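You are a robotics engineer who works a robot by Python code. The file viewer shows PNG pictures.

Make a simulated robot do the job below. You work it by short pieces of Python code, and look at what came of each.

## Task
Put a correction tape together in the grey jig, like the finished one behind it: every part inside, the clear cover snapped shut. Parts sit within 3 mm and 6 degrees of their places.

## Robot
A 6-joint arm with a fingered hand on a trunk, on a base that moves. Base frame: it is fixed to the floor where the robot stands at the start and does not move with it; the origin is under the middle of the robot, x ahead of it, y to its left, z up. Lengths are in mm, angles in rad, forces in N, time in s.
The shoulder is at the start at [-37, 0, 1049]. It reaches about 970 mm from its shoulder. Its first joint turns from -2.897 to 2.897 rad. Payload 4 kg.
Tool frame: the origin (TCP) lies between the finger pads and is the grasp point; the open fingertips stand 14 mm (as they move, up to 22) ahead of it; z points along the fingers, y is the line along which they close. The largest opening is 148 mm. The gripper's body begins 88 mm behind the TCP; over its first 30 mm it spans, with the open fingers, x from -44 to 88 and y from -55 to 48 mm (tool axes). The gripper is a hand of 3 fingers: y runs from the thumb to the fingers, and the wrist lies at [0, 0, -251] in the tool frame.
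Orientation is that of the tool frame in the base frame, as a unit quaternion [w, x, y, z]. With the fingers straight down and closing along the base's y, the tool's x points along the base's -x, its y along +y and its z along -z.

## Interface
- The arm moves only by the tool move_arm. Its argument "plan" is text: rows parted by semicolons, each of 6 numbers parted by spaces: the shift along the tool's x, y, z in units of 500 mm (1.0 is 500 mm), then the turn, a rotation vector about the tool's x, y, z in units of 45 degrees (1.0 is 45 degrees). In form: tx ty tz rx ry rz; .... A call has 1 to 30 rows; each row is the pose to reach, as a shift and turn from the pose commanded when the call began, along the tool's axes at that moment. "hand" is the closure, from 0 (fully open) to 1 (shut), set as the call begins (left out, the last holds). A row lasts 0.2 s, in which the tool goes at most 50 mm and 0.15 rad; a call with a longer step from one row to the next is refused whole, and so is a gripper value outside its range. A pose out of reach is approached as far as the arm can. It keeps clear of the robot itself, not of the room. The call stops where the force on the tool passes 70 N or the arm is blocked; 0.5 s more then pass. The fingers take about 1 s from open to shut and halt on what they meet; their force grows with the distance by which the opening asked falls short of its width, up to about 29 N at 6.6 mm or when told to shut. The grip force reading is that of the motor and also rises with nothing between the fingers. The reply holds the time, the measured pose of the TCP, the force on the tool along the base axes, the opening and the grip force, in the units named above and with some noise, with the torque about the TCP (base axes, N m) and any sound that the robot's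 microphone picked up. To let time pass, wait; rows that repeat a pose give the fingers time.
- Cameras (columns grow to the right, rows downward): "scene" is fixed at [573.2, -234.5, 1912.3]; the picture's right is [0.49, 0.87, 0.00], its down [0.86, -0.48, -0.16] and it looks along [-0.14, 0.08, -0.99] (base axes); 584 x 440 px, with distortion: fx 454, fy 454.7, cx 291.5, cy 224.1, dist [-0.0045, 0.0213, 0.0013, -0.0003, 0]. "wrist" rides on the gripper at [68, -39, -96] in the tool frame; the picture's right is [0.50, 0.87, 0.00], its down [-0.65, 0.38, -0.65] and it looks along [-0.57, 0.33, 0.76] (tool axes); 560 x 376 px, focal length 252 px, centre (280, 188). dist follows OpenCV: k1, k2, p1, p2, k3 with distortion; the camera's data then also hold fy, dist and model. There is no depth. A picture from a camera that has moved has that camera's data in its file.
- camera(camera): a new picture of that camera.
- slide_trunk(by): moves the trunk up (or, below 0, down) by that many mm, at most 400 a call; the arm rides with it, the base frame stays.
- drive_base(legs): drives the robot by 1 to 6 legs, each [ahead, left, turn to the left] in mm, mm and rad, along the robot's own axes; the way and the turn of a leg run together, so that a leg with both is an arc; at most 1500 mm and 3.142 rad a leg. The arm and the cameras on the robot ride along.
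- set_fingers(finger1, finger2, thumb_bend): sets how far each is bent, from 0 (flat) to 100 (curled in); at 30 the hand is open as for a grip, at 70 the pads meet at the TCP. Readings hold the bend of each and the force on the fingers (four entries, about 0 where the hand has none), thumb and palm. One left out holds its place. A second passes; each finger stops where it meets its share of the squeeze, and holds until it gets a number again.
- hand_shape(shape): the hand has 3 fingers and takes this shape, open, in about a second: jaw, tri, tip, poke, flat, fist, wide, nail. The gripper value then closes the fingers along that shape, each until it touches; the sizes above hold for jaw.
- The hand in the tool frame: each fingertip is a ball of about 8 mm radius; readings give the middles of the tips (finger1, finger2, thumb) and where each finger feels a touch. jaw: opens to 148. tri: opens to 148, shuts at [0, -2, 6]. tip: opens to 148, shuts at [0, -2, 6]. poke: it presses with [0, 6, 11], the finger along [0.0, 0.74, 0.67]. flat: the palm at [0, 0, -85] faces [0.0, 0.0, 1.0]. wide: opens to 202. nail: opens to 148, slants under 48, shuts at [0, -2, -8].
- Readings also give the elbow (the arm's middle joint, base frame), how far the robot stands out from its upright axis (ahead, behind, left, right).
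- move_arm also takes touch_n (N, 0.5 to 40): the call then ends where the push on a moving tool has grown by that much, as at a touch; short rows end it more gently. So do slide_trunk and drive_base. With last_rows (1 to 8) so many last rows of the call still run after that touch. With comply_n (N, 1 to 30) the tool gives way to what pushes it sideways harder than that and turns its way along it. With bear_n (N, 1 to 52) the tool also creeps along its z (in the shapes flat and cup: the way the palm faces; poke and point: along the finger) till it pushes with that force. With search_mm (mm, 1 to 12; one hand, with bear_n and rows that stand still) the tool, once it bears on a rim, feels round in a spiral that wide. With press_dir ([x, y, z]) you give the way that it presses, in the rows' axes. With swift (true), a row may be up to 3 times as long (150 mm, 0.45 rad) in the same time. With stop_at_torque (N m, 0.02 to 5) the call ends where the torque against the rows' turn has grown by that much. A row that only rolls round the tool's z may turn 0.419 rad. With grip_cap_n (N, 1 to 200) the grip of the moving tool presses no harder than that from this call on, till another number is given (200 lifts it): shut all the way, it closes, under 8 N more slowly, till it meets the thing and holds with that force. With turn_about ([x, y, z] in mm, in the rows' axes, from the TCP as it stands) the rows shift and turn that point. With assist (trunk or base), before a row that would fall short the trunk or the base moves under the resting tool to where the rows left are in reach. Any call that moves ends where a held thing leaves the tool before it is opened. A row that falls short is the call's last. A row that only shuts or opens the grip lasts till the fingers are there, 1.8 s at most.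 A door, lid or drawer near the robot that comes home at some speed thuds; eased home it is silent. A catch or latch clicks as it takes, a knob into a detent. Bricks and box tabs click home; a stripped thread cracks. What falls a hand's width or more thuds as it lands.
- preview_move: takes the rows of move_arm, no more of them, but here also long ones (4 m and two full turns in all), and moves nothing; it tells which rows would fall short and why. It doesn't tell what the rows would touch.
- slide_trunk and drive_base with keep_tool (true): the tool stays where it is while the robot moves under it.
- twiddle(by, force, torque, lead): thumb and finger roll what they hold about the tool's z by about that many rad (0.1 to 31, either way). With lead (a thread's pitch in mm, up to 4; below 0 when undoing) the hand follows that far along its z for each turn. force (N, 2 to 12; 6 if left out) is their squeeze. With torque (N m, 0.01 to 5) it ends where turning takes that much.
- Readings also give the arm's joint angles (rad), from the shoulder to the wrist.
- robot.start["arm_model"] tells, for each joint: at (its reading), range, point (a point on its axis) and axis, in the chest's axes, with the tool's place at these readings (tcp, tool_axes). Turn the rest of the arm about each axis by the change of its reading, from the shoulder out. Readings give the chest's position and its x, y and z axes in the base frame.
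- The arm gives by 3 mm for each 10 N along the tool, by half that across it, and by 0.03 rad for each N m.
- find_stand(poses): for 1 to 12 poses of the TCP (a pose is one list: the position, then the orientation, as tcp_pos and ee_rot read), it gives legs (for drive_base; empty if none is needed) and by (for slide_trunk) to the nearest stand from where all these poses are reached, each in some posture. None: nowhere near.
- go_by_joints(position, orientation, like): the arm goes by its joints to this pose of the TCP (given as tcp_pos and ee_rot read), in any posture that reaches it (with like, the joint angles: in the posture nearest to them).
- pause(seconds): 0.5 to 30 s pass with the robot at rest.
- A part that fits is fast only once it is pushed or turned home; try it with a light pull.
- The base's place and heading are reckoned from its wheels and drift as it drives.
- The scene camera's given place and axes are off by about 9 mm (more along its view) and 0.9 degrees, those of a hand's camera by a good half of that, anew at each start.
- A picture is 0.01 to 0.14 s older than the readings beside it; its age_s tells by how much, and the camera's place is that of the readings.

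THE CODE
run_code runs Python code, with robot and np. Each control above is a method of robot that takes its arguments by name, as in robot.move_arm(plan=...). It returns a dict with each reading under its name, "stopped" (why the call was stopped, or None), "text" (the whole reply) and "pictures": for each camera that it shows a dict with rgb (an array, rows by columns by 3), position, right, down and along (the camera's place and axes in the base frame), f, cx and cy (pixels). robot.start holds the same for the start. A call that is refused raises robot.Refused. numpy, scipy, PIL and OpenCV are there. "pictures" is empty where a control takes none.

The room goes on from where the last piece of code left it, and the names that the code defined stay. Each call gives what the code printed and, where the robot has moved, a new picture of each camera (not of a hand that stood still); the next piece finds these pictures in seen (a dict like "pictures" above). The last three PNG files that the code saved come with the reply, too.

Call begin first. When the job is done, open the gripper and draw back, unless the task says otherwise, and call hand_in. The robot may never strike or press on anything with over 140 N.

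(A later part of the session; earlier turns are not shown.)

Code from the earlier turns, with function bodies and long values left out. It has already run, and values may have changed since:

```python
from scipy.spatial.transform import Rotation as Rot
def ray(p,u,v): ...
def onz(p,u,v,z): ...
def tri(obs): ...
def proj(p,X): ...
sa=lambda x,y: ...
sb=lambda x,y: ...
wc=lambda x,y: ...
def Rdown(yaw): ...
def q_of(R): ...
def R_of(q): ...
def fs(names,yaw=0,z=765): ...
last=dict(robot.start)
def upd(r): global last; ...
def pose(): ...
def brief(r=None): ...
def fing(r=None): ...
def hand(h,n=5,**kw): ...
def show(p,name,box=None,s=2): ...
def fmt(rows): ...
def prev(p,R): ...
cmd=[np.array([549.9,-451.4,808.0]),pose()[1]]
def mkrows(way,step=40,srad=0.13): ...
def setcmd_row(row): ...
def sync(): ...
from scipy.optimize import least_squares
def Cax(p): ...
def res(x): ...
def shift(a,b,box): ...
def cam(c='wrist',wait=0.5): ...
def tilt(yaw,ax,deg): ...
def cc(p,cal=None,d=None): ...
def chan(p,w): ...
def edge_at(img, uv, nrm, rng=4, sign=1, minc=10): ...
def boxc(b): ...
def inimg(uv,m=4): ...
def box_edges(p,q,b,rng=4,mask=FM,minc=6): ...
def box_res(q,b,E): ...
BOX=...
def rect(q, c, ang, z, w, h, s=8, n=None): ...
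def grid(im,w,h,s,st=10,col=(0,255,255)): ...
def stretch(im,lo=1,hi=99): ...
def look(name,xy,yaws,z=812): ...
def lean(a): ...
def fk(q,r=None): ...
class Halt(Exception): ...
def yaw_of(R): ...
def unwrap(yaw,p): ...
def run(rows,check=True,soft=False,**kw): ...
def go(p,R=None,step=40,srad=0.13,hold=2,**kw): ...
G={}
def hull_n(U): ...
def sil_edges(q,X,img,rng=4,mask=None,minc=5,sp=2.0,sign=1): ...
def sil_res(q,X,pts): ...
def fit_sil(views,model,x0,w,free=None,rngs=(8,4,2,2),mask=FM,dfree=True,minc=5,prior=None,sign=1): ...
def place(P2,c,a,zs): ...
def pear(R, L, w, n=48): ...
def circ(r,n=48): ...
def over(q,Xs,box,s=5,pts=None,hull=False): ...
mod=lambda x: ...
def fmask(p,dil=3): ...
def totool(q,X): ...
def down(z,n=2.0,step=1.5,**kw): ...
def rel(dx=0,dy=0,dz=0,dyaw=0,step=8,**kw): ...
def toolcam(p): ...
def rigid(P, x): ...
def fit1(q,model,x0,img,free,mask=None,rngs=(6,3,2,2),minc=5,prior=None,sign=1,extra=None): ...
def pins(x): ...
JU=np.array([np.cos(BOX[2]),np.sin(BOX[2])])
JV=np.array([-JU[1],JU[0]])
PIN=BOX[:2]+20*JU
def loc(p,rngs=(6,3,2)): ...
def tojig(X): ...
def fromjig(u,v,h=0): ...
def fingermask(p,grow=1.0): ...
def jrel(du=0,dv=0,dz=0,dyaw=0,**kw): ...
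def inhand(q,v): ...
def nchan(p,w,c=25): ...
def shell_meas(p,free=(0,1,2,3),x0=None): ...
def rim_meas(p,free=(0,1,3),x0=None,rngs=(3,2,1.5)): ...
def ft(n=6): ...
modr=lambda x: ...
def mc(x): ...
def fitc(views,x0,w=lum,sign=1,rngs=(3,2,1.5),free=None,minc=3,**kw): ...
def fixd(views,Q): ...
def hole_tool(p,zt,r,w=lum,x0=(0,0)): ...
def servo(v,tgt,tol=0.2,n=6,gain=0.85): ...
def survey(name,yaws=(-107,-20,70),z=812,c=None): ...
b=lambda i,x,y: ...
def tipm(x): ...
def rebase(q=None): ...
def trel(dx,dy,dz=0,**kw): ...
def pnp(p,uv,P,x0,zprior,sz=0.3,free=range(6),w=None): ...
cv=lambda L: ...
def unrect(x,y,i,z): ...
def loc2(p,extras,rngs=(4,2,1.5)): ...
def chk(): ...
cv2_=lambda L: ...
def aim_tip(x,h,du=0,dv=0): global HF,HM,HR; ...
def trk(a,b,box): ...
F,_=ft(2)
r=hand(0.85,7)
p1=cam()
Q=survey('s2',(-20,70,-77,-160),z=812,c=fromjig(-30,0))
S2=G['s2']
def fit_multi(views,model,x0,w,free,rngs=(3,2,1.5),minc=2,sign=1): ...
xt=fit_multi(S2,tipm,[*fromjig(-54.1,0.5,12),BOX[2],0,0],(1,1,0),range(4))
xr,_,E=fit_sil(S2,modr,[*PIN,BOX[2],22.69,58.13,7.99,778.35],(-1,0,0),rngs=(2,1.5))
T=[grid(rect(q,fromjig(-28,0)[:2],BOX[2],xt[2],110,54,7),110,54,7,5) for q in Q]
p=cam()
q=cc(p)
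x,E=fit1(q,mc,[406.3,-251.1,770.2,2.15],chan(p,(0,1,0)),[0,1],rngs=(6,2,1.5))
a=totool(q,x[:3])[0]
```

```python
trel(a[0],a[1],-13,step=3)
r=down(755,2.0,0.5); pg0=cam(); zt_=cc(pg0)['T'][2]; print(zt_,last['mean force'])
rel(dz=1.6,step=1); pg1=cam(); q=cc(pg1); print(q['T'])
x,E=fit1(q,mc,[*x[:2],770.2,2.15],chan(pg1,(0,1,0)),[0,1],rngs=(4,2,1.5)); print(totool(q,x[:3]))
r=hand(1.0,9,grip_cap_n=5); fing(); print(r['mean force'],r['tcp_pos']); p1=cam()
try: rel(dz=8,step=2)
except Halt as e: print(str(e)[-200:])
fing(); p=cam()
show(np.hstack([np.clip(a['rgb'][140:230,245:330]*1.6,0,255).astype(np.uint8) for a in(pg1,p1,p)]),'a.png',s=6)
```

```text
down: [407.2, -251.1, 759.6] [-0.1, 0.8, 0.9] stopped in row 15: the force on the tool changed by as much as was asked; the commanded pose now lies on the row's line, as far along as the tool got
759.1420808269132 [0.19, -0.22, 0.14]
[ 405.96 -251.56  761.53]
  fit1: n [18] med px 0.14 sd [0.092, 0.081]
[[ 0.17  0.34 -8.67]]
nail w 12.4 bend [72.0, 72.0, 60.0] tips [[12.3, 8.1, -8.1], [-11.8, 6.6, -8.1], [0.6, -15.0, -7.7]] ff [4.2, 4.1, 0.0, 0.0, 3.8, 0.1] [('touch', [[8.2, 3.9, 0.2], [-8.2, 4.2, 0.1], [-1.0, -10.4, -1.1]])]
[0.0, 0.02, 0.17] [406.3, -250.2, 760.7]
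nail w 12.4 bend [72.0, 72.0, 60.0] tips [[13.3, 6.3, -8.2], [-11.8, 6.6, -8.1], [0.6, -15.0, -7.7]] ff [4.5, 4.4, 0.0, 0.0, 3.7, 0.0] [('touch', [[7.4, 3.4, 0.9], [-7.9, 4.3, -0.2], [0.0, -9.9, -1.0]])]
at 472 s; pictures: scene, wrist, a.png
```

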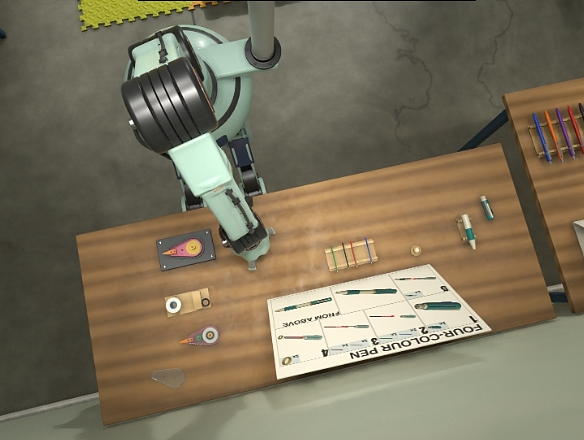

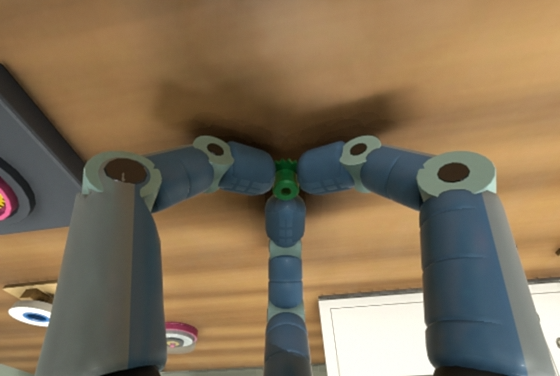

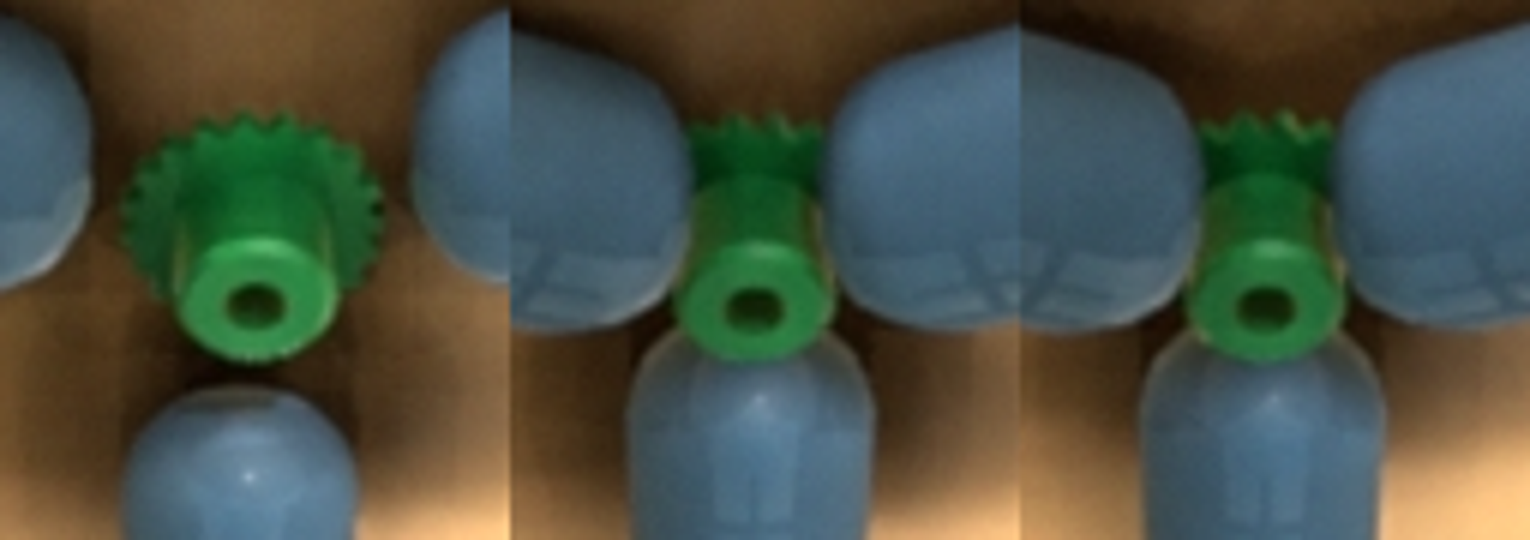

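```python
HT,_=hole_tool(p,-9.1,2.15,(0,1,0)); print(HT)
rel(dz=28,step=6)
SP=(-27.75,0.0); g=fromjig(*SP)
go([g[0],g[1],800],33,step=12)
go([g[0],g[1],790.5],33,step=4); p=cam(); q=loc(p); HT,im=hole_tool(p,-9.1,2.15,(0,1,0)); HB=HT+[0,0,10.3]; print(HT,inhand(q,HB)); fing()
def servo(v,tgt,tol=0.35,n=6,gain=0.7,L=None):
    for i in range(n):
        p=cam(); q=(L or loc)(p); a=inhand(q,v); e=np.array(tgt)-a[:2]; print('   at',a,'F',last['mean force'])
        if np.linalg.norm(e)<tol or i==n-1: return p,q,a
        jrel(*(e*gain))
e=np.array(SP)-inhand(q,HB)[:2]; jrel(*e,-1.5)
p,q,a=servo(HB,SP)
show(p,'a.png',(180,90,400,250),5)
```

```text
fit1: n [18] med px 0.07 sd [0.077, 0.075]
[-0.11 -0.35 -9.1 ]
  loc d [ 1.39 -0.13  0.12] [-0.03  0.18 -0.16] n [13, 94, 28, 39] med 0.11 sd [0.17 0.21 0.1 ]
  fit1: n [18] med px 0.19 sd [0.107, 0.091]
[-0.1  -0.93 -9.1 ] [-28.06   0.57  19.44]
nail w 12.3 bend [72.0, 72.0, 60.0] tips [[13.3, 6.3, -8.2], [-11.8, 6.6, -8.1], [0.6, -15.0, -7.7]] ff [4.5, 4.7, 0.1, 0.1, 3.1, 0.0] [('touch', [[8.3, 4.3, 0.4], [-8.0, 3.9, -1.7], [0.4, -10.3, -0.7]])]
  loc d [0.48 0.5  0.14] [-0.03  0.23 -0.21] n [14, 92, 28, 39] med 0.10 sd [0.16 0.2  0.09]
   at [-28.04   0.56  18.43] F [0.1, 0.24, -0.2]
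  loc d [0.92 0.08 0.03] [ 0.    0.14 -0.09] n [14, 95, 29, 33] med 0.10 sd [0.17 0.14 0.1 ]
   at [-28.25  -0.41  17.44] F [-0.2, 0.11, -0.31]
  loc d [1.01 0.13 0.07] [-0.01  0.18 -0.1 ] n [14, 97, 29, 39] med 0.13 sd [0.16 0.14 0.1 ]
   at [-28.22  -0.42  17.44] F [-0.14, 0.04, 0.13]
  loc d [ 1.05 -0.46 -0.42] [-0.14  0.27 -0.14] n [13, 96, 28, 41] med 0.12 sd [0.17 0.29 0.1 ]
   at [-26.99   0.34  17.42] F [-0.11, 0.26, -0.16]
  loc d [ 1.27  0.83 -0.35] [-0.13  0.21 -0.1 ] n [12, 92, 28, 42] med 0.12 sd [0.18 0.31 0.1 ]
   at [-28.02   0.57  17.41] F [-0.06, -0.08, -0.19]
  loc d [0.52 0.27 0.34] [-0.14  0.19 -0.21] n [14, 96, 29, 41] med 0.16 sd [0.19 0.31 0.1 ]
   at [-27.56  -0.18  17.49] F [0.3, 0.12, -0.12]
at 486 s; pictures: scene, wrist, a.png
```

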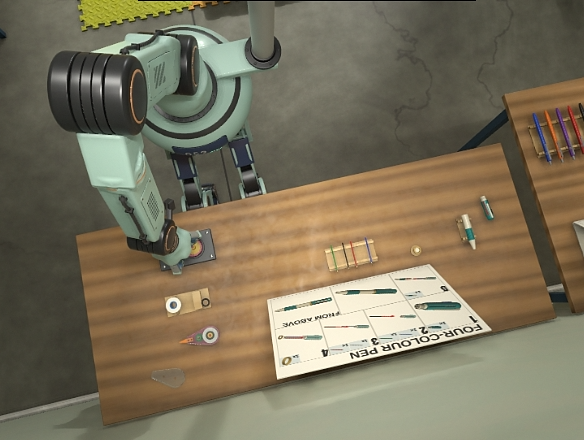

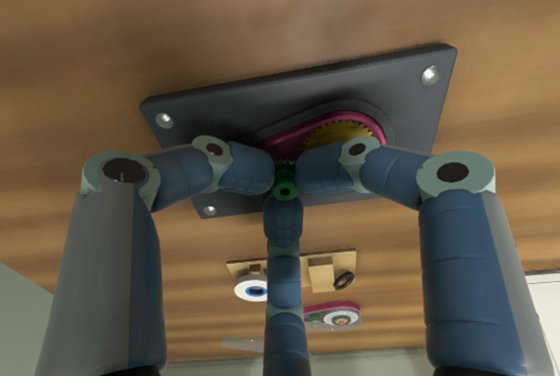

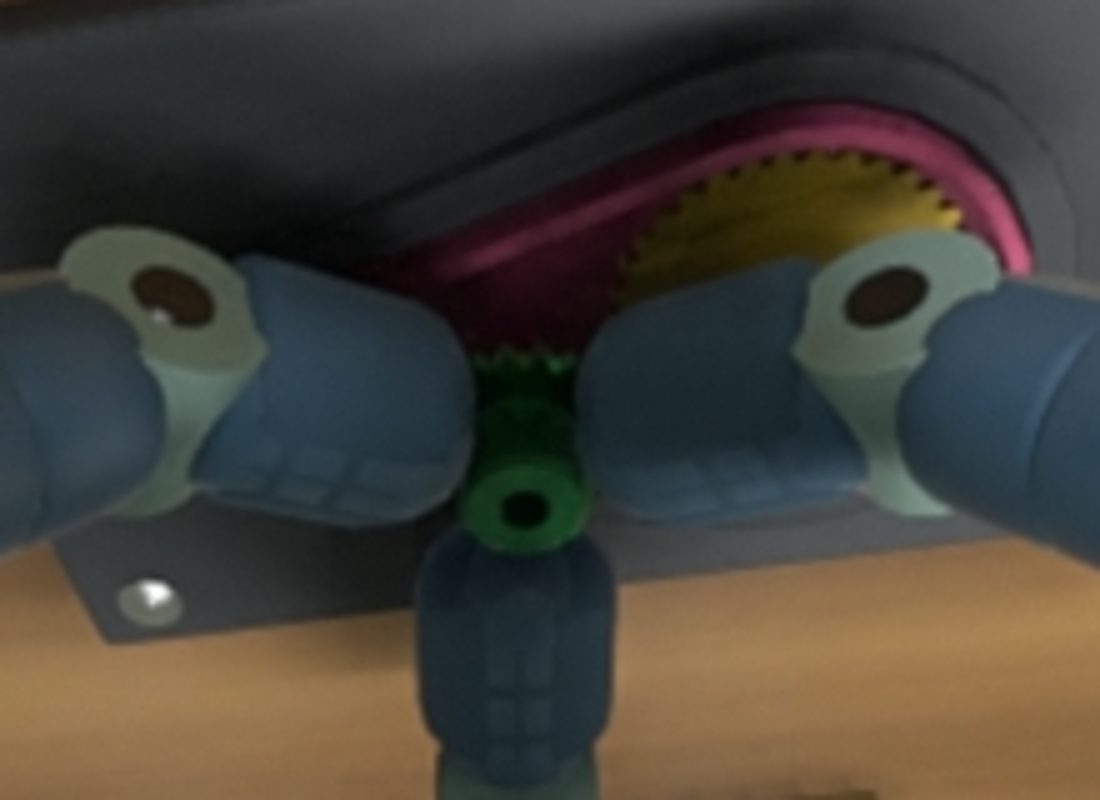

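```python
yd2,_,E=fitc(S2,[335.5,-384.1,775.1,18.4],(0,-1,1),rngs=(2,1.5))
EX=[(modr(xr),(-1,0,0)),(mc(yd2),(0,-1,1))]
q=loc2(p,EX); HT,im=hole_tool(p,-9.1,2.15,(0,1,0)); print(HT,inhand(q,HT+[0,0,10.3]))
r=down(cmd[0][2]-9,2.0,0.4); p=cam(); q=loc(p); print(inhand(q,HB),last['mean force']); fing()
show(np.clip(p['rgb'][140:230,245:330]*1.8,0,255).astype(np.uint8),'a.png',s=9)
```

```text
fit: n [111, 85, 112, 87] med px 0.23
   circle [ 335.34 -384.03  775.09   18.36]
  loc2 d [ 0.11 -0.11  0.23] n [14, 87, 28, 41] [66, 42] med 0.13 sd [0.14 0.18 0.09]
  fit1: n [18] med px 0.13 sd [0.092, 0.076]
[-0.62 -0.56 -9.1 ] [-27.71  -0.74  17.48]
down: [329.6, -410.7, 779.4] [-0.2, -0.5, 0.5] stopped in row 23: the force on the tool changed by as much as was asked; the commanded pose now lies on the row's line, as far along as the tool got
  loc d [-0.18  0.39  0.44] [-0.06  0.26 -0.05] n [11, 87, 28, 51] med 0.08 sd [0.12 0.23 0.09]
[-27.6   -0.52   9.39] [-0.04, 0.08, 0.35]
nail w 14.1 bend [72.0, 72.0, 59.0] tips [[12.0, 7.5, -9.0], [-12.5, 7.1, -8.8], [-0.3, -15.1, -8.0]] ff [4.2, 4.3, 0.0, 0.0, 4.5, 0.0] [('touch', [[8.0, 5.5, -1.7], [-7.4, 4.9, -2.3], [-1.2, -10.3, -1.8]])]
at 491 s; pictures: scene, wrist, a.png
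```

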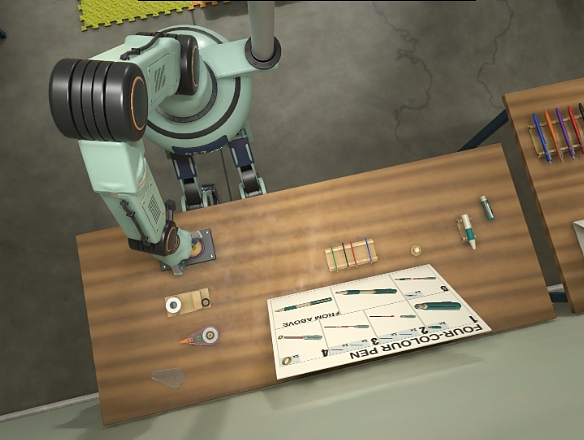

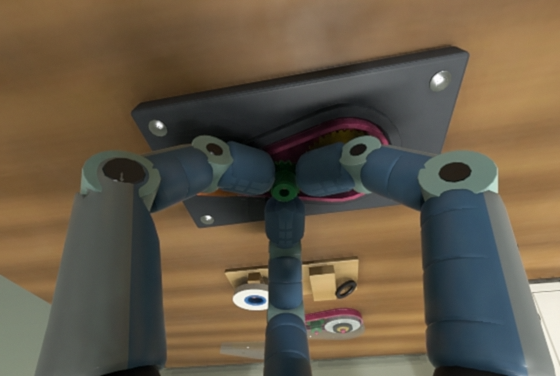

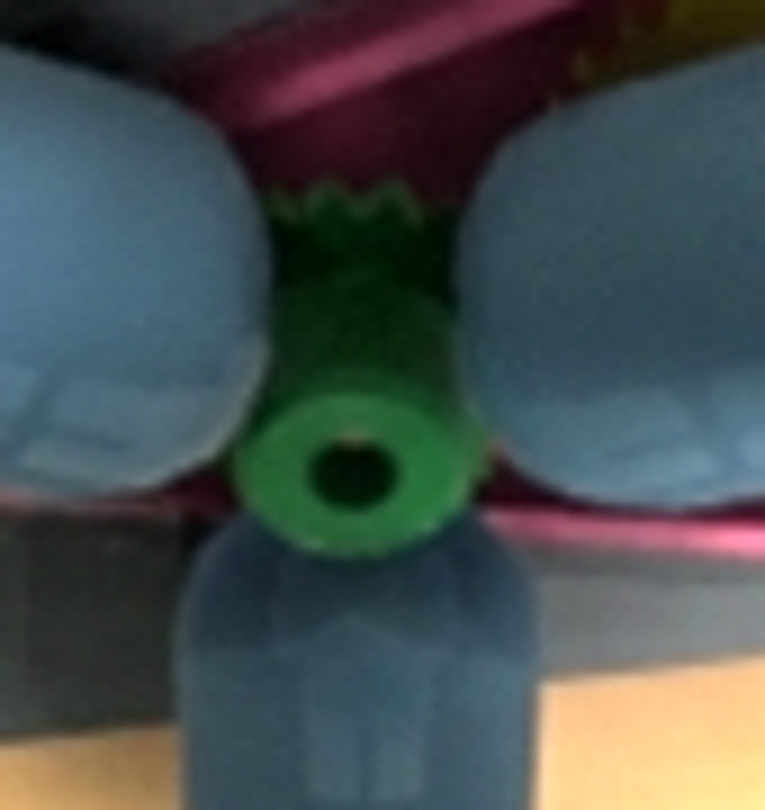

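```python
rel(dz=0.8,step=1); r=hand(0.8,7); fing(); print(r['mean force'])
rel(dz=5,step=1.5); rel(dz=26,step=6)
Q=survey('s3',(33,110,-77,-160),z=812,c=fromjig(-20,0)); S3=G['s3']
x,_,E=fitc(S3,[*fromjig(*SP)[:2],783.3,6.0],(0,1,0),sign=-1,rngs=(2,1.5,1)); print('green hub',tojig(x[:3]))
T=[grid(rect(q,fromjig(-20,0)[:2],BOX[2],775,70,50,10),70,50,10,5) for q in Q]
show(np.vstack([np.hstack(T[:2]),np.hstack(T[2:])]),'a.png',s=1)
```

```text
nail w 29.5 bend [67.0, 67.0, 56.0] tips [[19.7, 11.6, -7.7], [-19.0, 11.4, -8.8], [-0.2, -23.0, -8.2]] ff [1.3, 0.0, 0.0, 0.1, 0.0, 0.1] [('touch', [[19.9, 15.7, -2.8], None, None])]
[-1.19, -0.34, 0.24]
  loc d [0.85 0.16 0.88] [-0.02  0.14  0.01] n [38, 76, 42, 63] med 0.05 sd [0.16 0.17 0.11]
  loc d [ 0.    0.55 -1.06] [-0.01  0.    0.09] n [63, 32, 69, 23] med 0.04 sd [0.11 0.12 0.08]
  loc d [ 0.75 -0.17 -0.75] [-0.04  0.    0.  ] n [29, 63, 32, 68] med 0.06 sd [0.11 0.15 0.1 ]
  loc d [-1.4  -0.62 -0.44] [ 0.01 -0.11  0.03] n [36, 34, 46, 64] med 0.05 sd [0.22 0.14 0.1 ]
  fit: n [26, 22, 26, 22] med px 0.16
   circle [ 327.94 -411.06  783.85    6.2 ]
green hub [-27.69  -0.38  13.75]
at 514 s; pictures: scene, wrist, a.png
```

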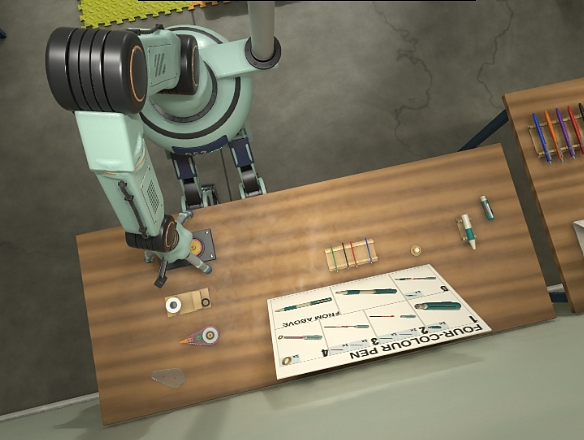

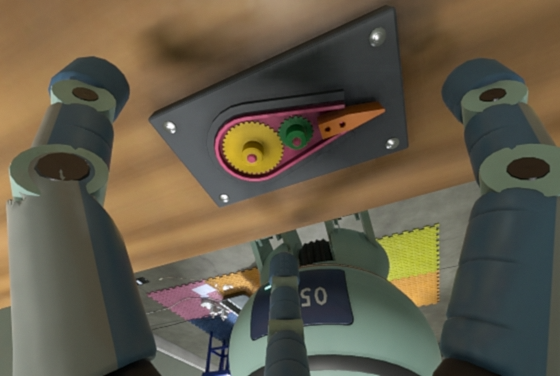

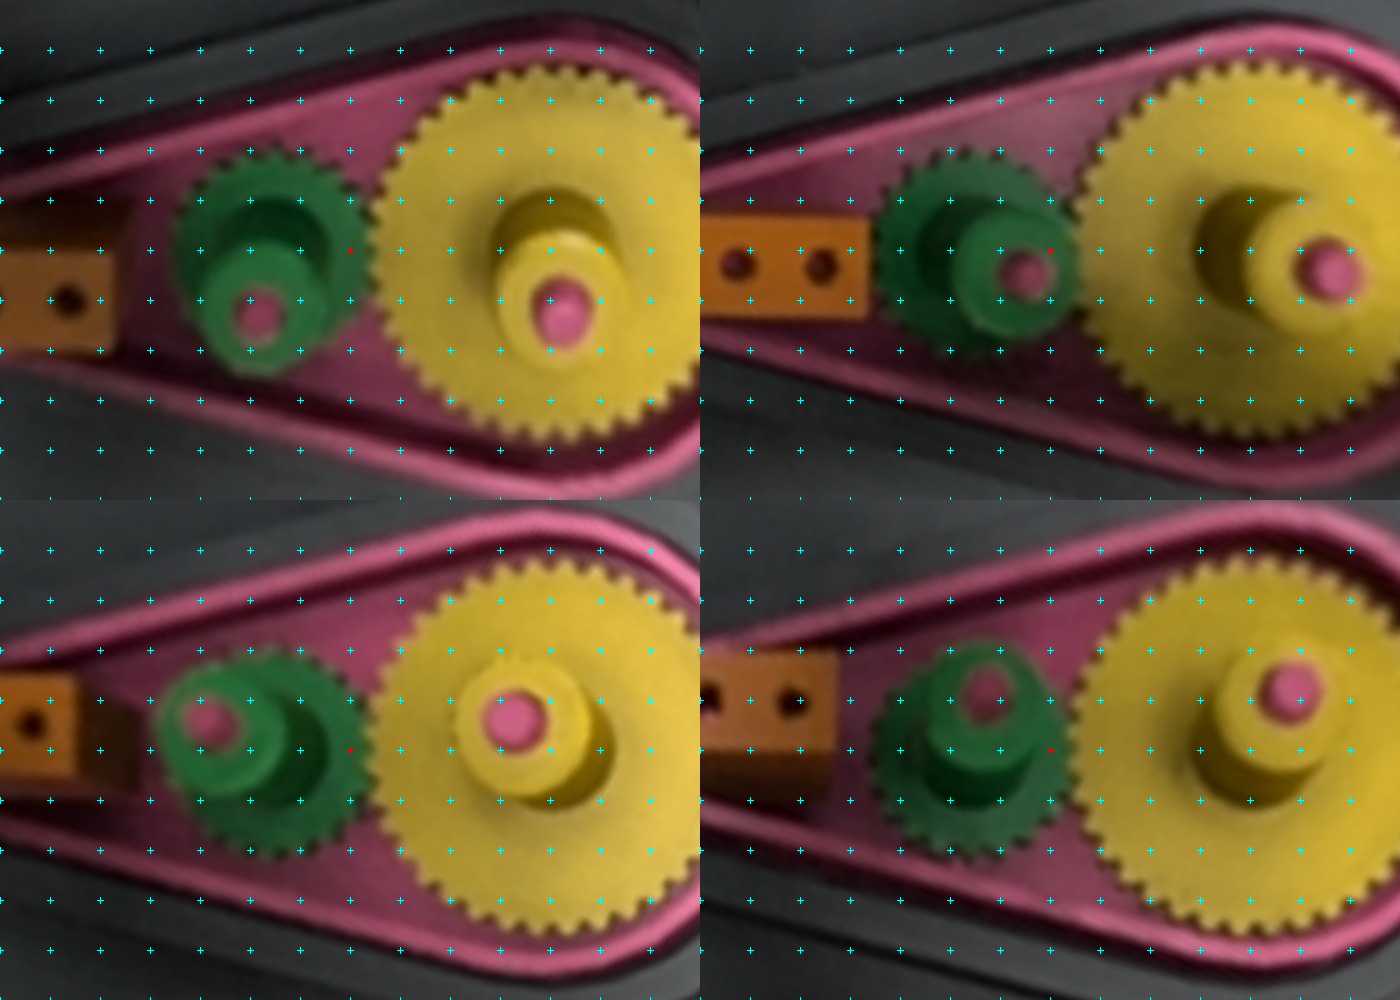

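```python
rebase(Q[-1]); go([400,-440,830],-160)
look('stand',(455,-457),(-160,-75,15,105),z=815)
ST=G['stand']
show(np.vstack([np.hstack([p['rgb'][20:260,140:430] for p in ST[i:i+2]]) for i in(0,2)]),'a.png',s=2.7)
```

```text
t 527.5 pos [455.2, -456.9, 814.6] yaw 105.2 z [0.003, -0.004, -1.0] F [0.2, -0.2, -0.1] w 146.5 gf 0.0 stop None snd []
at 528 s; pictures: scene, wrist, a.png
```

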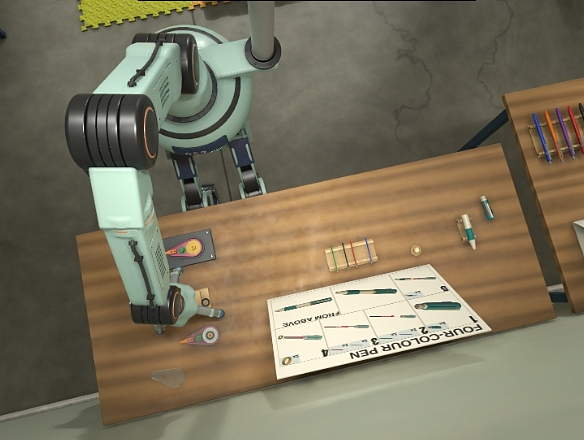

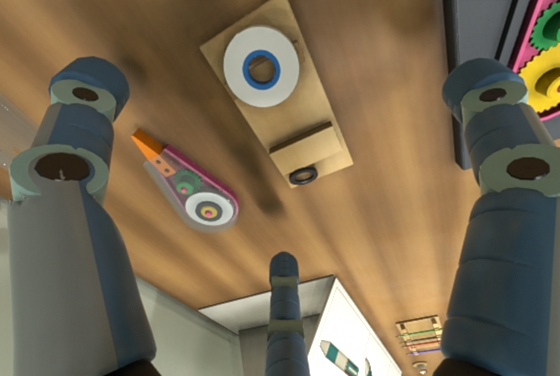

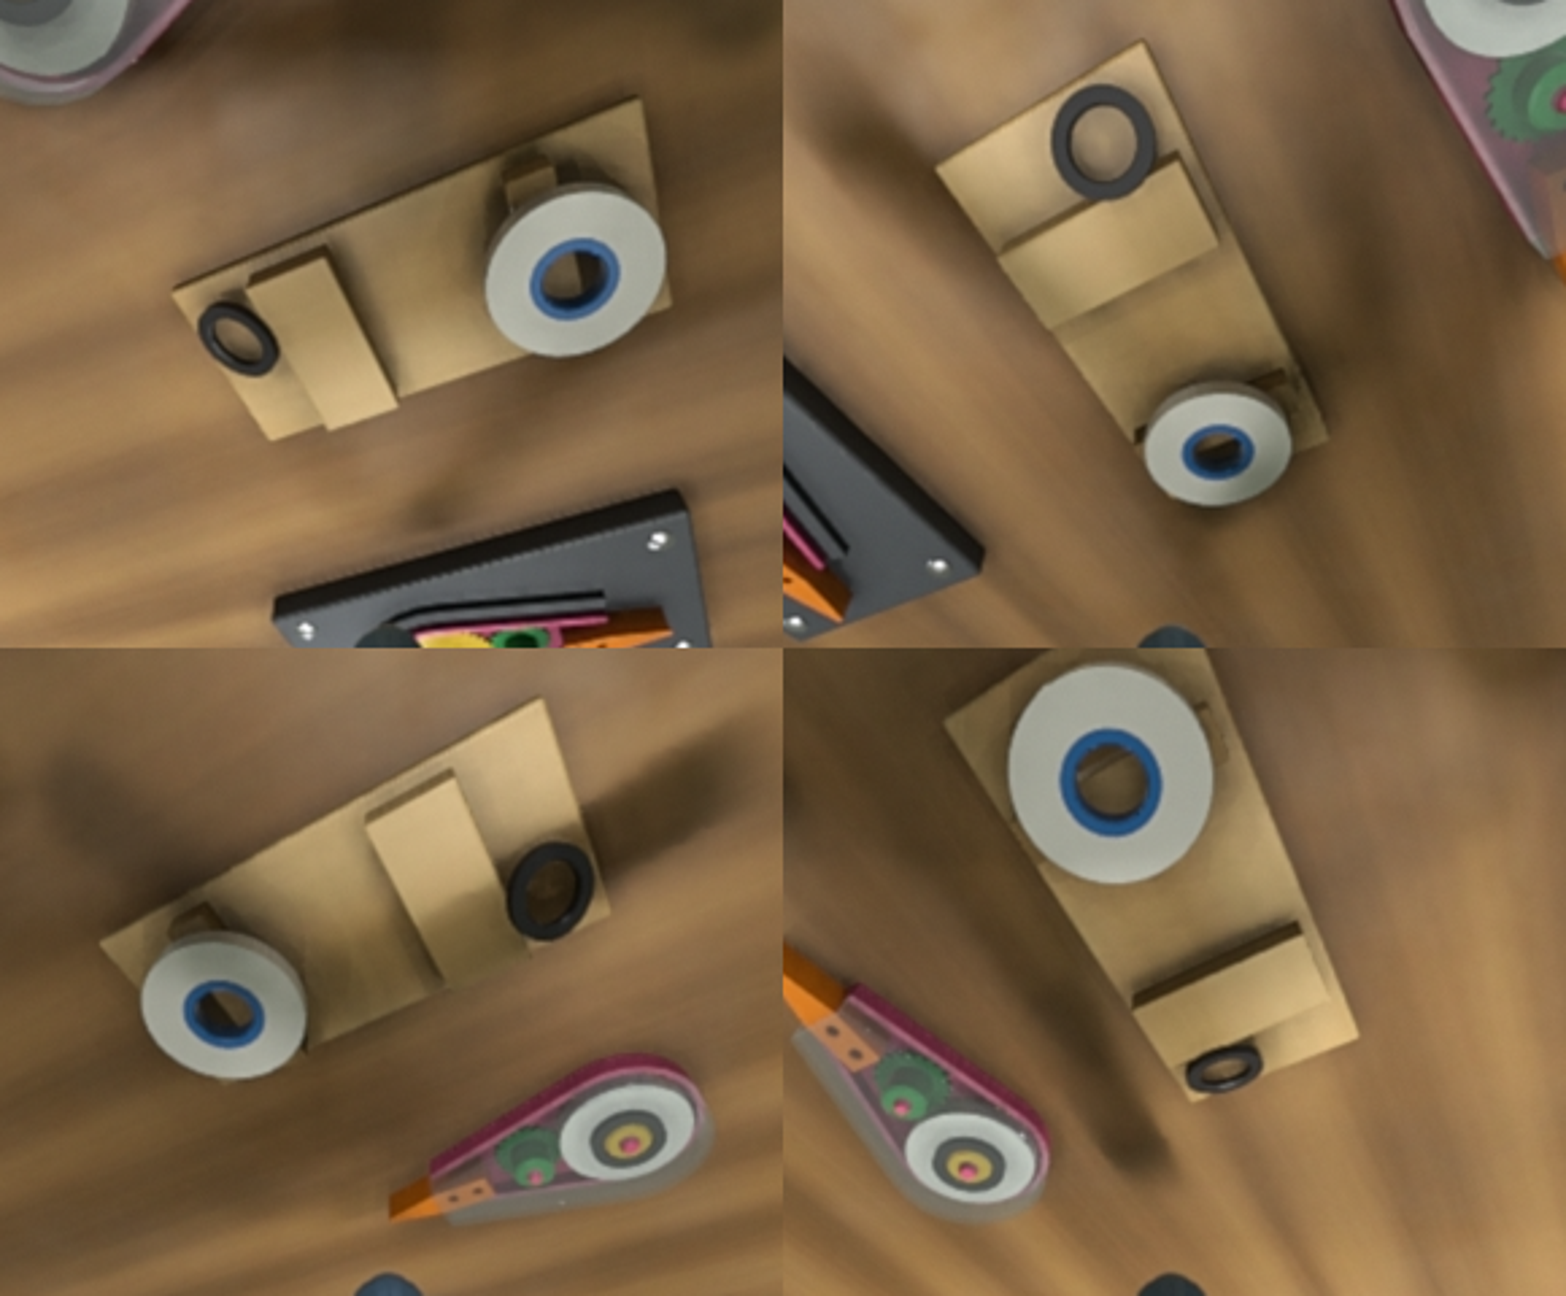

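```python
Q=[cc(p) for p in ST]
b=lambda i,x,y:(Q[i],140+(x-783*(i%2))/2.7-.5,20+(y-648*(i//2))/2.7-.5)
c0,e=tri([b(0,575,279),b(1,1218,451),b(2,224,1014),b(3,1111,783)]); print(c0,e)
def tc(x,r=None,dz=0): return rigid(np.c_[circ(x[3] if r is None else r),np.full(48,dz)],[x[0],x[1],x[2],0,x[4],x[5]])
xs_,Q,E=fit_sil(ST,tc,[*c0,18.9,0,0],(0,0,-1),mask=None,rngs=(4,2,1.5)); print('spool top',xs_,np.degrees(xs_[4:])); fixd(ST,Q)
x,_,E=fitc(ST,[*c0,8.9],(1,0,0),rngs=(3,2,1.5))
x,_,E=fitc(ST,[*c0,6.8],(-1,0,1),rngs=(3,2,1.5))
x,_,E=fit_sil(ST[:3],lambda x:np.vstack([tc(x),tc(x,None,-x[6])]),np.r_[xs_,4],(1,0,-1),mask=None,free=[6],rngs=(3,2)); print('thick',x[6])
r0,e=tri([b(0,239,339),b(1,1104,142),b(2,550,891),b(3,1224,1070)]); print(r0,e)
def ringm(x): return np.vstack([tc(x,None,x[6]/2),tc(x,None,-x[6]/2)])
a=0.4; xg,_,E=fit_sil(ST,ringm,[*r0,10.8,*(a*JV*1),3],(1,1,0),mask=None,rngs=(4,3,2,1.5)); print('ring',xg,np.degrees(np.linalg.norm(xg[4:6])),np.degrees(np.arctan2(xg[5],xg[4])))
RN=Rot.from_rotvec([xg[4],xg[5],0]).apply([0,0,1]); print('normal',RN, 'lowest',ringm(xg)[:,2].min(),'highest',ringm(xg)[:,2].max())
T=[]
for q,ee in zip(Q,E):
    u=proj(q,xg[:3])[0].astype(int); T.append(over(q,[tc(xg,None,xg[6]/2),tc(xg,None,-xg[6]/2)],(u[0]-30,u[1]-30,u[0]+30,u[1]+30),6,ee))
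show(np.hstack(T),'a.png',s=1)
cn=dict(board_far_R=[b(0,173,293),b(1,1144,40),b(2,610,913),b(3,1194,1103)],board_near_R=[b(0,272,440),b(1,936,167),b(2,543,698),b(3,1358,1036)],
 board_far_L=[b(0,639,98),b(1,1329,437),b(3,944,721)],board_near_L=[b(0,671,305),b(2,100,944)],
 rail_far_R=[b(0,249,289),b(1,1181,164),b(2,531,953)],rail_near_R=[b(0,327,430),b(1,1001,260),b(2,456,779),b(3,1329,1000)],rail_near_L=[b(0,397,407),b(2,368,826),b(3,1303,936)],rail_far_L=[b(0,327,257),b(1,1219,244),b(3,1136,1009)])
CN={}
for k,o in cn.items(): CN[k],e=tri(o); print(k,CN[k],tojig(CN[k])[:2],e)
print('ring',tojig(xg[:3]),'spool',tojig(xs_[:3]))
T=[grid(rect(q,(455,-457),BOX[2],768,130,64,6),130,64,6,10) for q in Q]
show(np.vstack([np.hstack(T[:2]),np.hstack(T[2:])]),'b.png',s=1)
```

```text
[ 437.26 -493.12  774.71] [0.8, 0.5, 0.7, 0.4]
  fit: n [101, 76, 87, 124] med px 0.07
spool top [ 437.18 -492.79  775.96   18.95    0.      0.  ] [0.03 0.19]
  fit: n [50, 38, 44, 61] med px 0.08
   circle [ 437.2  -492.76  776.01    9.43]
  fit: n [35, 27, 31, 43] med px 0.21
   circle [ 437.05 -492.8   775.55    6.65]
  fit: n [72, 51, 63] med px 0.46
thick 4.576987882255144
[ 470.28 -421.79  767.18] [0.0, 0.2, 0.3, 0.2]
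  fit: n [45, 61, 54, 37] med px 0.18
ring [ 470.18 -421.97  767.8    10.44   -0.41    0.12    2.44] 24.207947052570212 163.5345480393307
normal [0.12 0.39 0.91] lowest 762.4108481088538 highest 773.1935240473867
board_far_R [ 487.35 -415.55  761.55] [  14.24 -154.23] [0.2, 0.6, 0.2, 0.7]
board_near_R [ 440.01 -401.3   761.33] [  14.15 -104.79] [0.2, 0.2, 0.2, 0.1]
board_far_L [ 455.58 -521.23  760.68] [ -96.11 -154.47] [0.1, 0.1, 0.1]
board_near_L [ 407.98 -506.84  761.4 ] [ -96.14 -104.75] [0.0, 0.0]
rail_far_R [ 478.59 -434.3   769.05] [  -6.24 -151.29] [0.1, 0.9, 0.9]
rail_near_R [ 437.22 -421.52  769.99] [  -6.   -107.99] [0.6, 0.6, 0.2, 0.4]
rail_near_L [ 431.39 -439.7   769.78] [ -25.1  -107.68] [0.1, 0.2, 0.1]
rail_far_L [ 472.82 -452.77  769.01] [ -25.59 -151.12] [0.2, 0.5, 0.7]
ring [   3.13 -139.66   -2.3 ] spool [ -74.22 -128.62    5.86]
at 528 s; pictures: a.png, b.png
```

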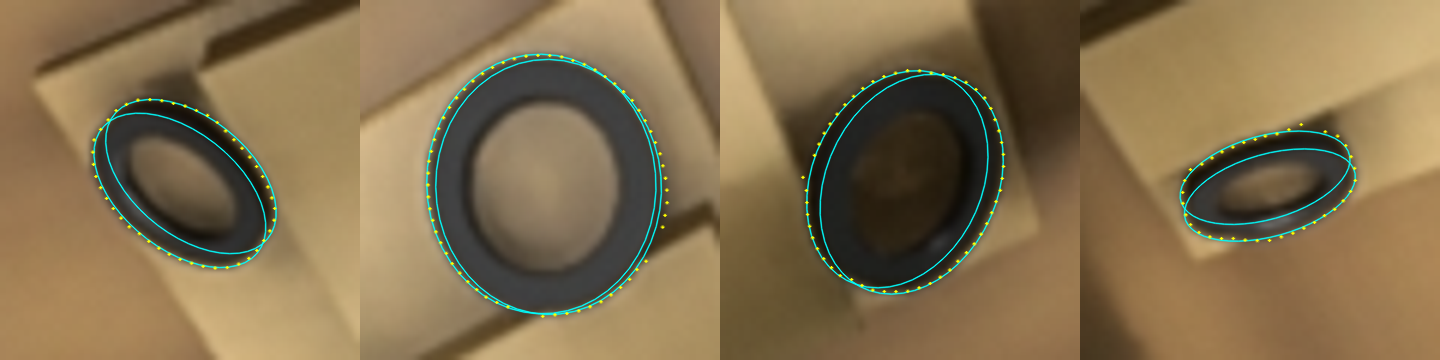

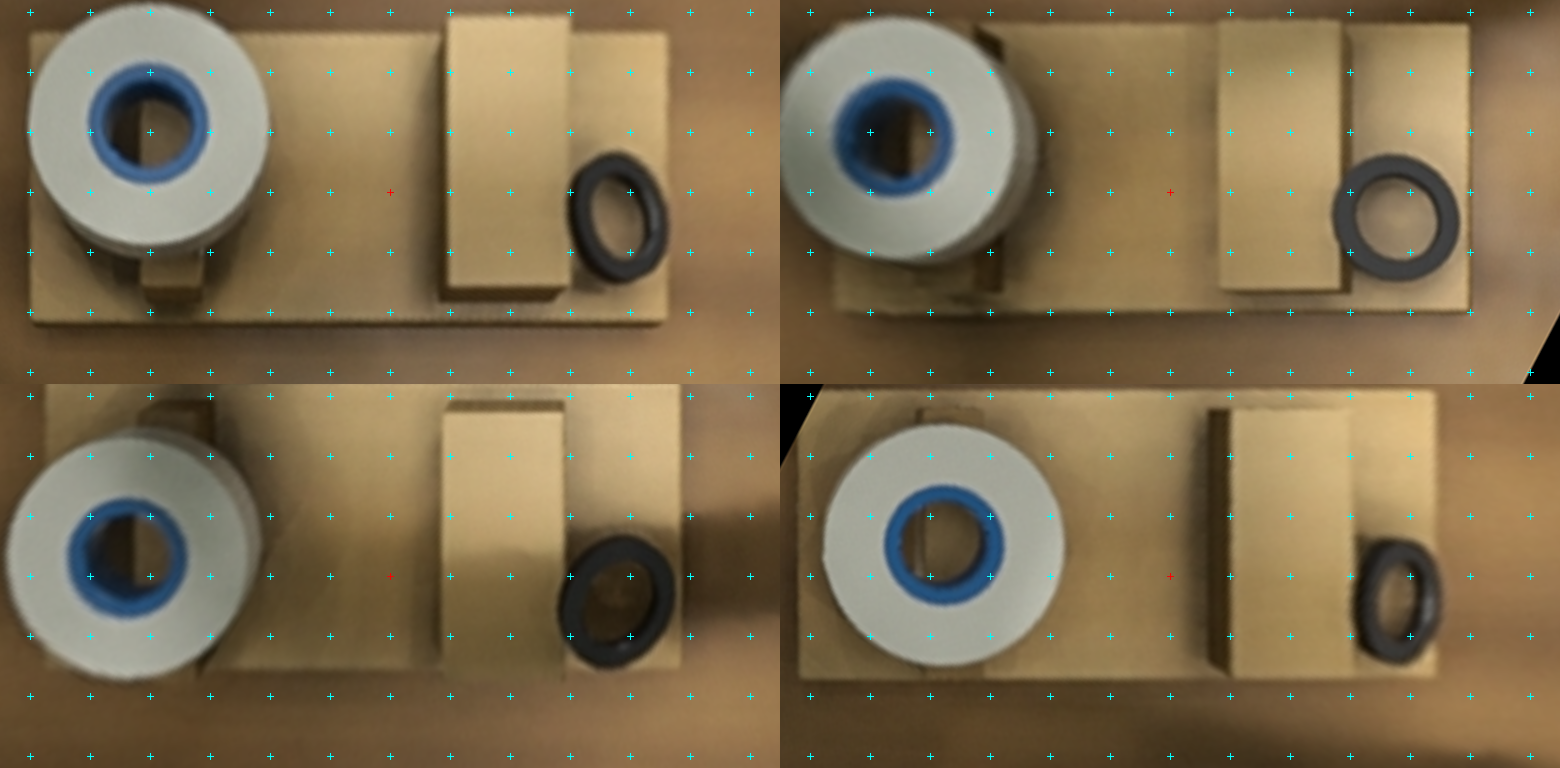

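```python
rebase(Q[-1]); go([*xs_[:2],815],13)
upd(robot.hand_shape(shape='nail')); hand(0.7,6); fing()
go([*xs_[:2],784],13,step=6); p=cam(); q=cc(p)
x,E=fit1(q,mc,[*xs_[:3],9.43],chan(p,(1,0,0)),[0,1],rngs=(5,2,1.5)); a=totool(q,x[:3])[0]; print(x,a,q['T']-cmd[0])
rebase(q); trel(a[0],a[1],-4,step=2)
r=down(772.3,2.0,0.6); fing(); ps0=cam(); q=cc(ps0)
x,E=fit1(q,mc,x,chan(ps0,(1,0,0)),[0,1],rngs=(5,2,1.5)); a=totool(q,x[:3])[0]; print(x,a,q['T'])
show(over(q,[mc(x)],(200,100,380,240),6,E),'a.png',s=1)
```

```text
nail w 42.9 bend [62.0, 62.0, 51.0] tips [[25.7, 15.0, -7.9], [-25.7, 14.8, -7.8], [0.0, -30.1, -7.4]] ff [0.0, 0.0, 0.0, 0.0, 0.0, 0.1] []
  fit1: n [71] med px 0.23 sd [0.058, 0.059]
[ 439.01 -493.53  775.96    9.43] [-0.15 -0.14  9.02] [ 1.92 -0.53  0.98]
down: [437.7, -492.4, 770.7] [0.0, -0.5, -0.5] None
nail w 42.9 bend [62.0, 62.0, 51.0] tips [[25.7, 15.0, -7.9], [-25.7, 14.8, -7.8], [0.0, -30.1, -7.4]] ff [0.1, 0.0, 0.0, 0.0, 0.1, 0.0] []
  fit1: n [75] med px 0.16 sd [0.043, 0.044]
[ 437.56 -492.88  775.96    9.43] [-0.12 -0.   -5.52] [ 437.54 -492.77  770.45]
at 542 s; pictures: scene, wrist, a.png
```

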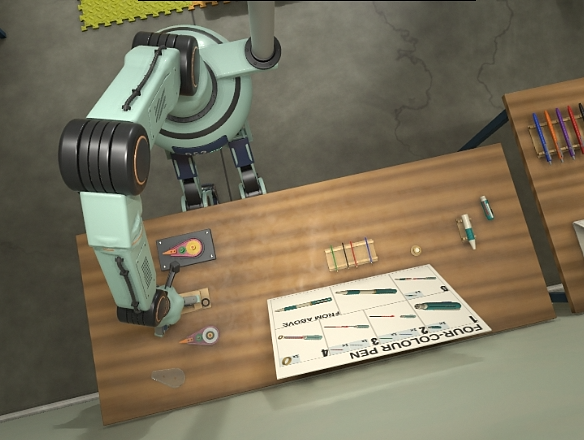

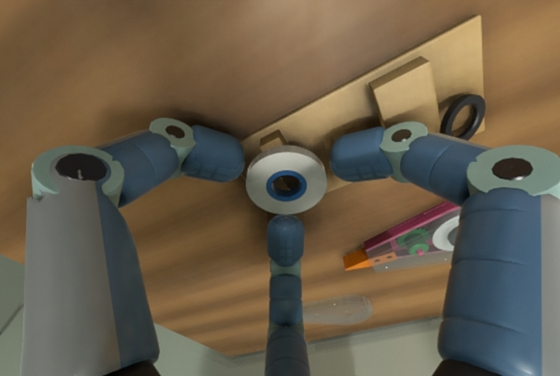

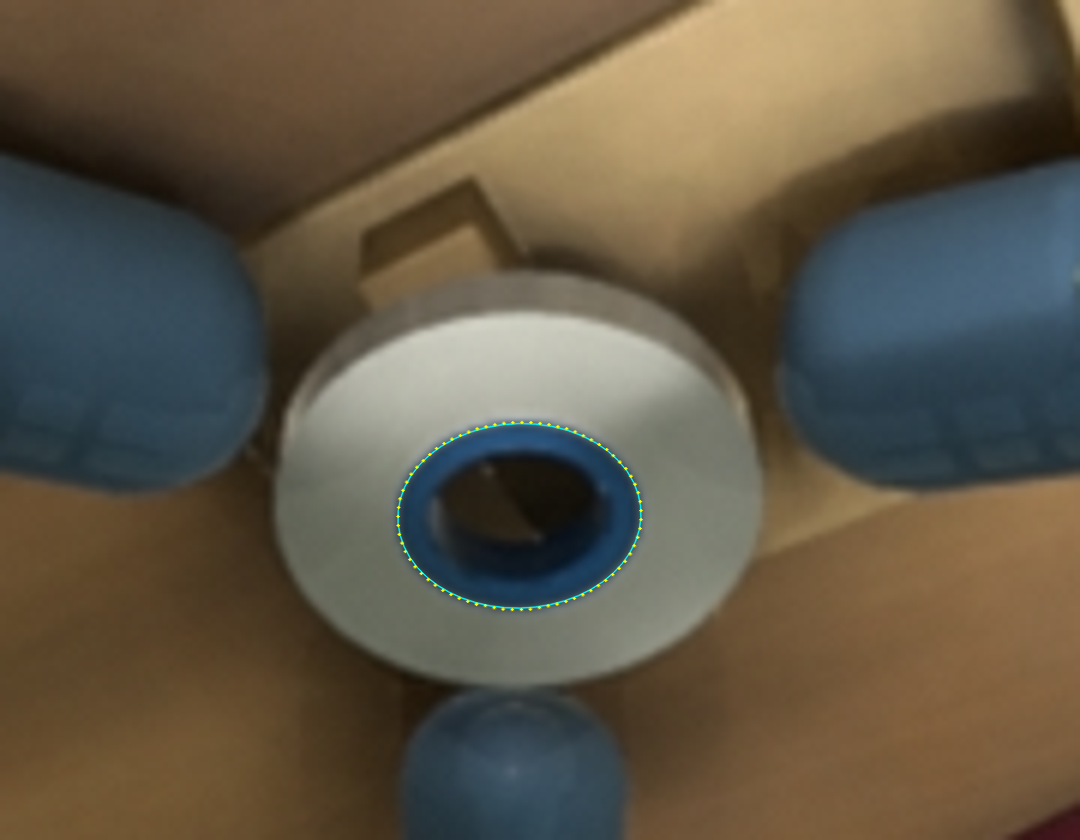

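```python
rebase(q); rel(dz=1.6,step=1); ps0=cam(); print(cc(ps0)['T'])
r=hand(1.0,8,grip_cap_n=5); fing(); print(r['mean force'],r['tcp_pos']); p1=cam()
try: rel(dz=8,step=2)
except Halt as e: print(str(e)[-200:])
fing(); p=cam()
def spool_tool(p,x0):
    q=toolcam(p)
    x,E=fit1(q,lambda x:[tc(x,18.95),tc(x,9.45)],x0,[chan(p,(0,0,-1)),chan(p,(1,0,0))],[0,1,2,4,5],[fmask(p,3),None],rngs=(5,3,2,1.5))
    print('  spool top',x[:3],'tilt',np.degrees(x[4:])); return x,over(q,[tc(x,18.95),tc(x,9.45)],(225,130,350,230),6,E)
xa,i0=spool_tool(ps0,[0,0,3.8,0,0,0]); xa,i1=spool_tool(p1,xa); xsp,i2=spool_tool(p,xa)
show(np.hstack([i1,i2]),'a.png',s=1)
```

```text
[ 438.23 -492.8   773.15]
nail w 31.4 bend [68.0, 67.0, 54.0] tips [[18.4, 10.3, -8.8], [-19.3, 11.6, -9.0], [-0.8, -24.1, -9.5]] ff [3.5, 3.8, 0.1, 0.1, 3.9, 0.0] [('touch', [[14.0, 8.2, -7.9], [-16.3, 9.4, -2.3], [-2.3, -19.3, -1.8]])]
[0.03, -0.28, 1.83] [436.8, -491.7, 773.1]
nail w 31.3 bend [68.0, 67.0, 54.0] tips [[18.8, 9.8, -8.9], [-20.8, 10.3, -8.2], [-0.8, -24.1, -9.5]] ff [3.4, 3.4, 0.1, 0.1, 4.0, 0.1] [('touch', [[14.3, 8.4, -7.7], [-16.6, 8.1, -1.2], [-2.7, -19.2, -2.4]])]
  fit1: n [145, 75] med px 0.07 sd [0.115, 0.074, 0.167, 0.003, 0.004]
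  spool top [-0.2  -0.02  3.41] tilt [-0.13 -0.01]
  fit1: n [53, 33] med px 0.32 sd [0.421, 0.282, 0.64, 0.015, 0.014]
  spool top [-1.74 -0.45  1.02] tilt [-2.57  3.64]
  fit1: n [63, 42] med px 0.16 sd [0.318, 0.216, 0.464, 0.011, 0.01]
  spool top [0.07 2.32 3.45] tilt [-7.61  0.9 ]
at 548 s; pictures: scene, wrist, a.png
```

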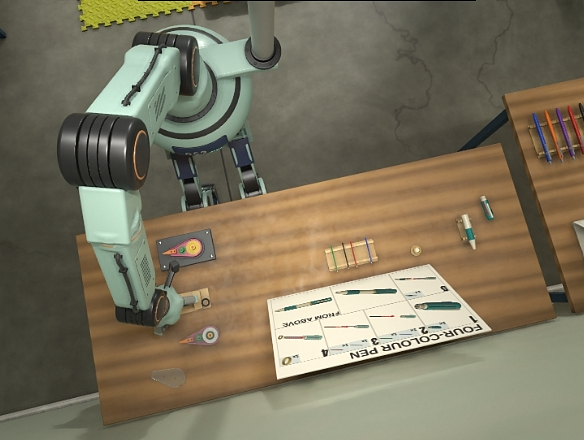

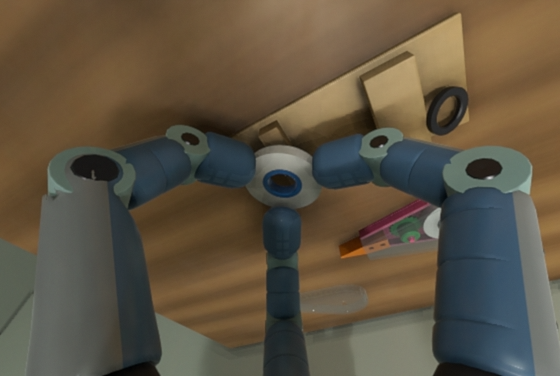

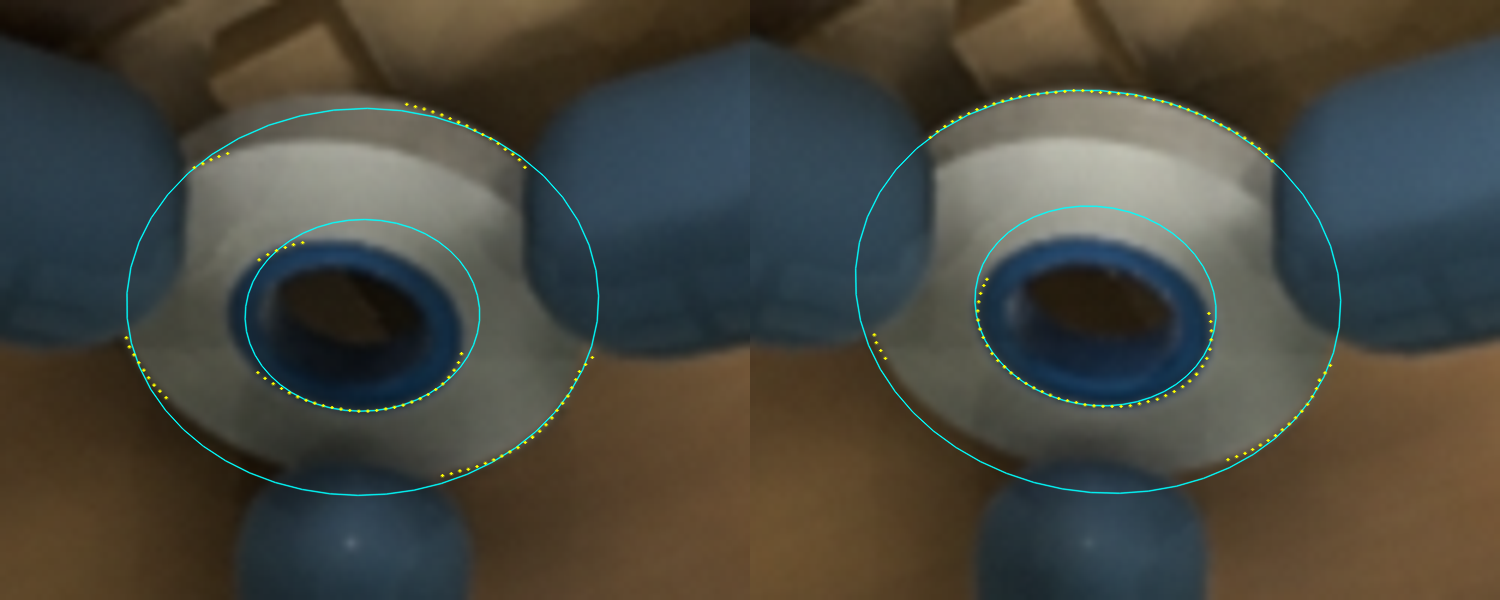

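```python
rel(dz=14,step=4); fing()
go([440,-290,795],13,step=12); fing()
go([440,-290,768],13,step=4)
r=down(757,2.0,0.5); fing()
hand(0.7,7); fing(); rel(dz=5,step=1.5); rel(dz=25,step=6)
p=cam(); show(p,'a.png',(190,80,390,230),5)
```

```text
nail w 31.2 bend [67.0, 67.0, 54.0] tips [[20.0, 10.8, -7.9], [-20.4, 11.2, -9.0], [-0.8, -24.1, -9.5]] ff [2.5, 3.3, 0.0, 0.0, 3.9, 0.0] [('touch', [[14.6, 7.3, -6.6], [-16.8, 5.6, -0.7], [0.3, -19.3, -2.5]])]
nail w 31.1 bend [67.0, 67.0, 54.0] tips [[20.0, 10.8, -7.9], [-21.1, 11.0, -8.9], [-0.8, -24.1, -9.5]] ff [3.1, 3.3, 0.0, 0.1, 4.0, 0.0] [('touch', [[15.1, 6.5, -5.7], [-16.5, 6.4, -2.0], [0.4, -19.4, -2.5]])]
down: [440.4, -289.9, 763.3] [-0.1, 0.6, -0.2] stopped in row 13: the force on the tool changed by as much as was asked; the commanded pose now lies on the row's line, as far along as the tool got
nail w 31.2 bend [68.0, 67.0, 54.0] tips [[20.0, 10.8, -7.9], [-19.9, 10.8, -8.5], [-0.8, -24.1, -9.5]] ff [2.9, 3.5, 0.0, 0.0, 3.6, 0.1] [('touch', [[15.3, 7.6, -2.3], [-16.4, 7.5, -0.1], [-0.5, -18.1, -2.0]])]
nail w 46.7 bend [62.0, 62.0, 51.0] tips [[26.0, 15.1, -8.4], [-27.1, 14.5, -7.9], [0.7, -31.0, -8.5]] ff [0.0, 0.0, 0.1, 0.0, 0.0, 0.0] []
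at 564 s; pictures: scene, wrist, a.png
```

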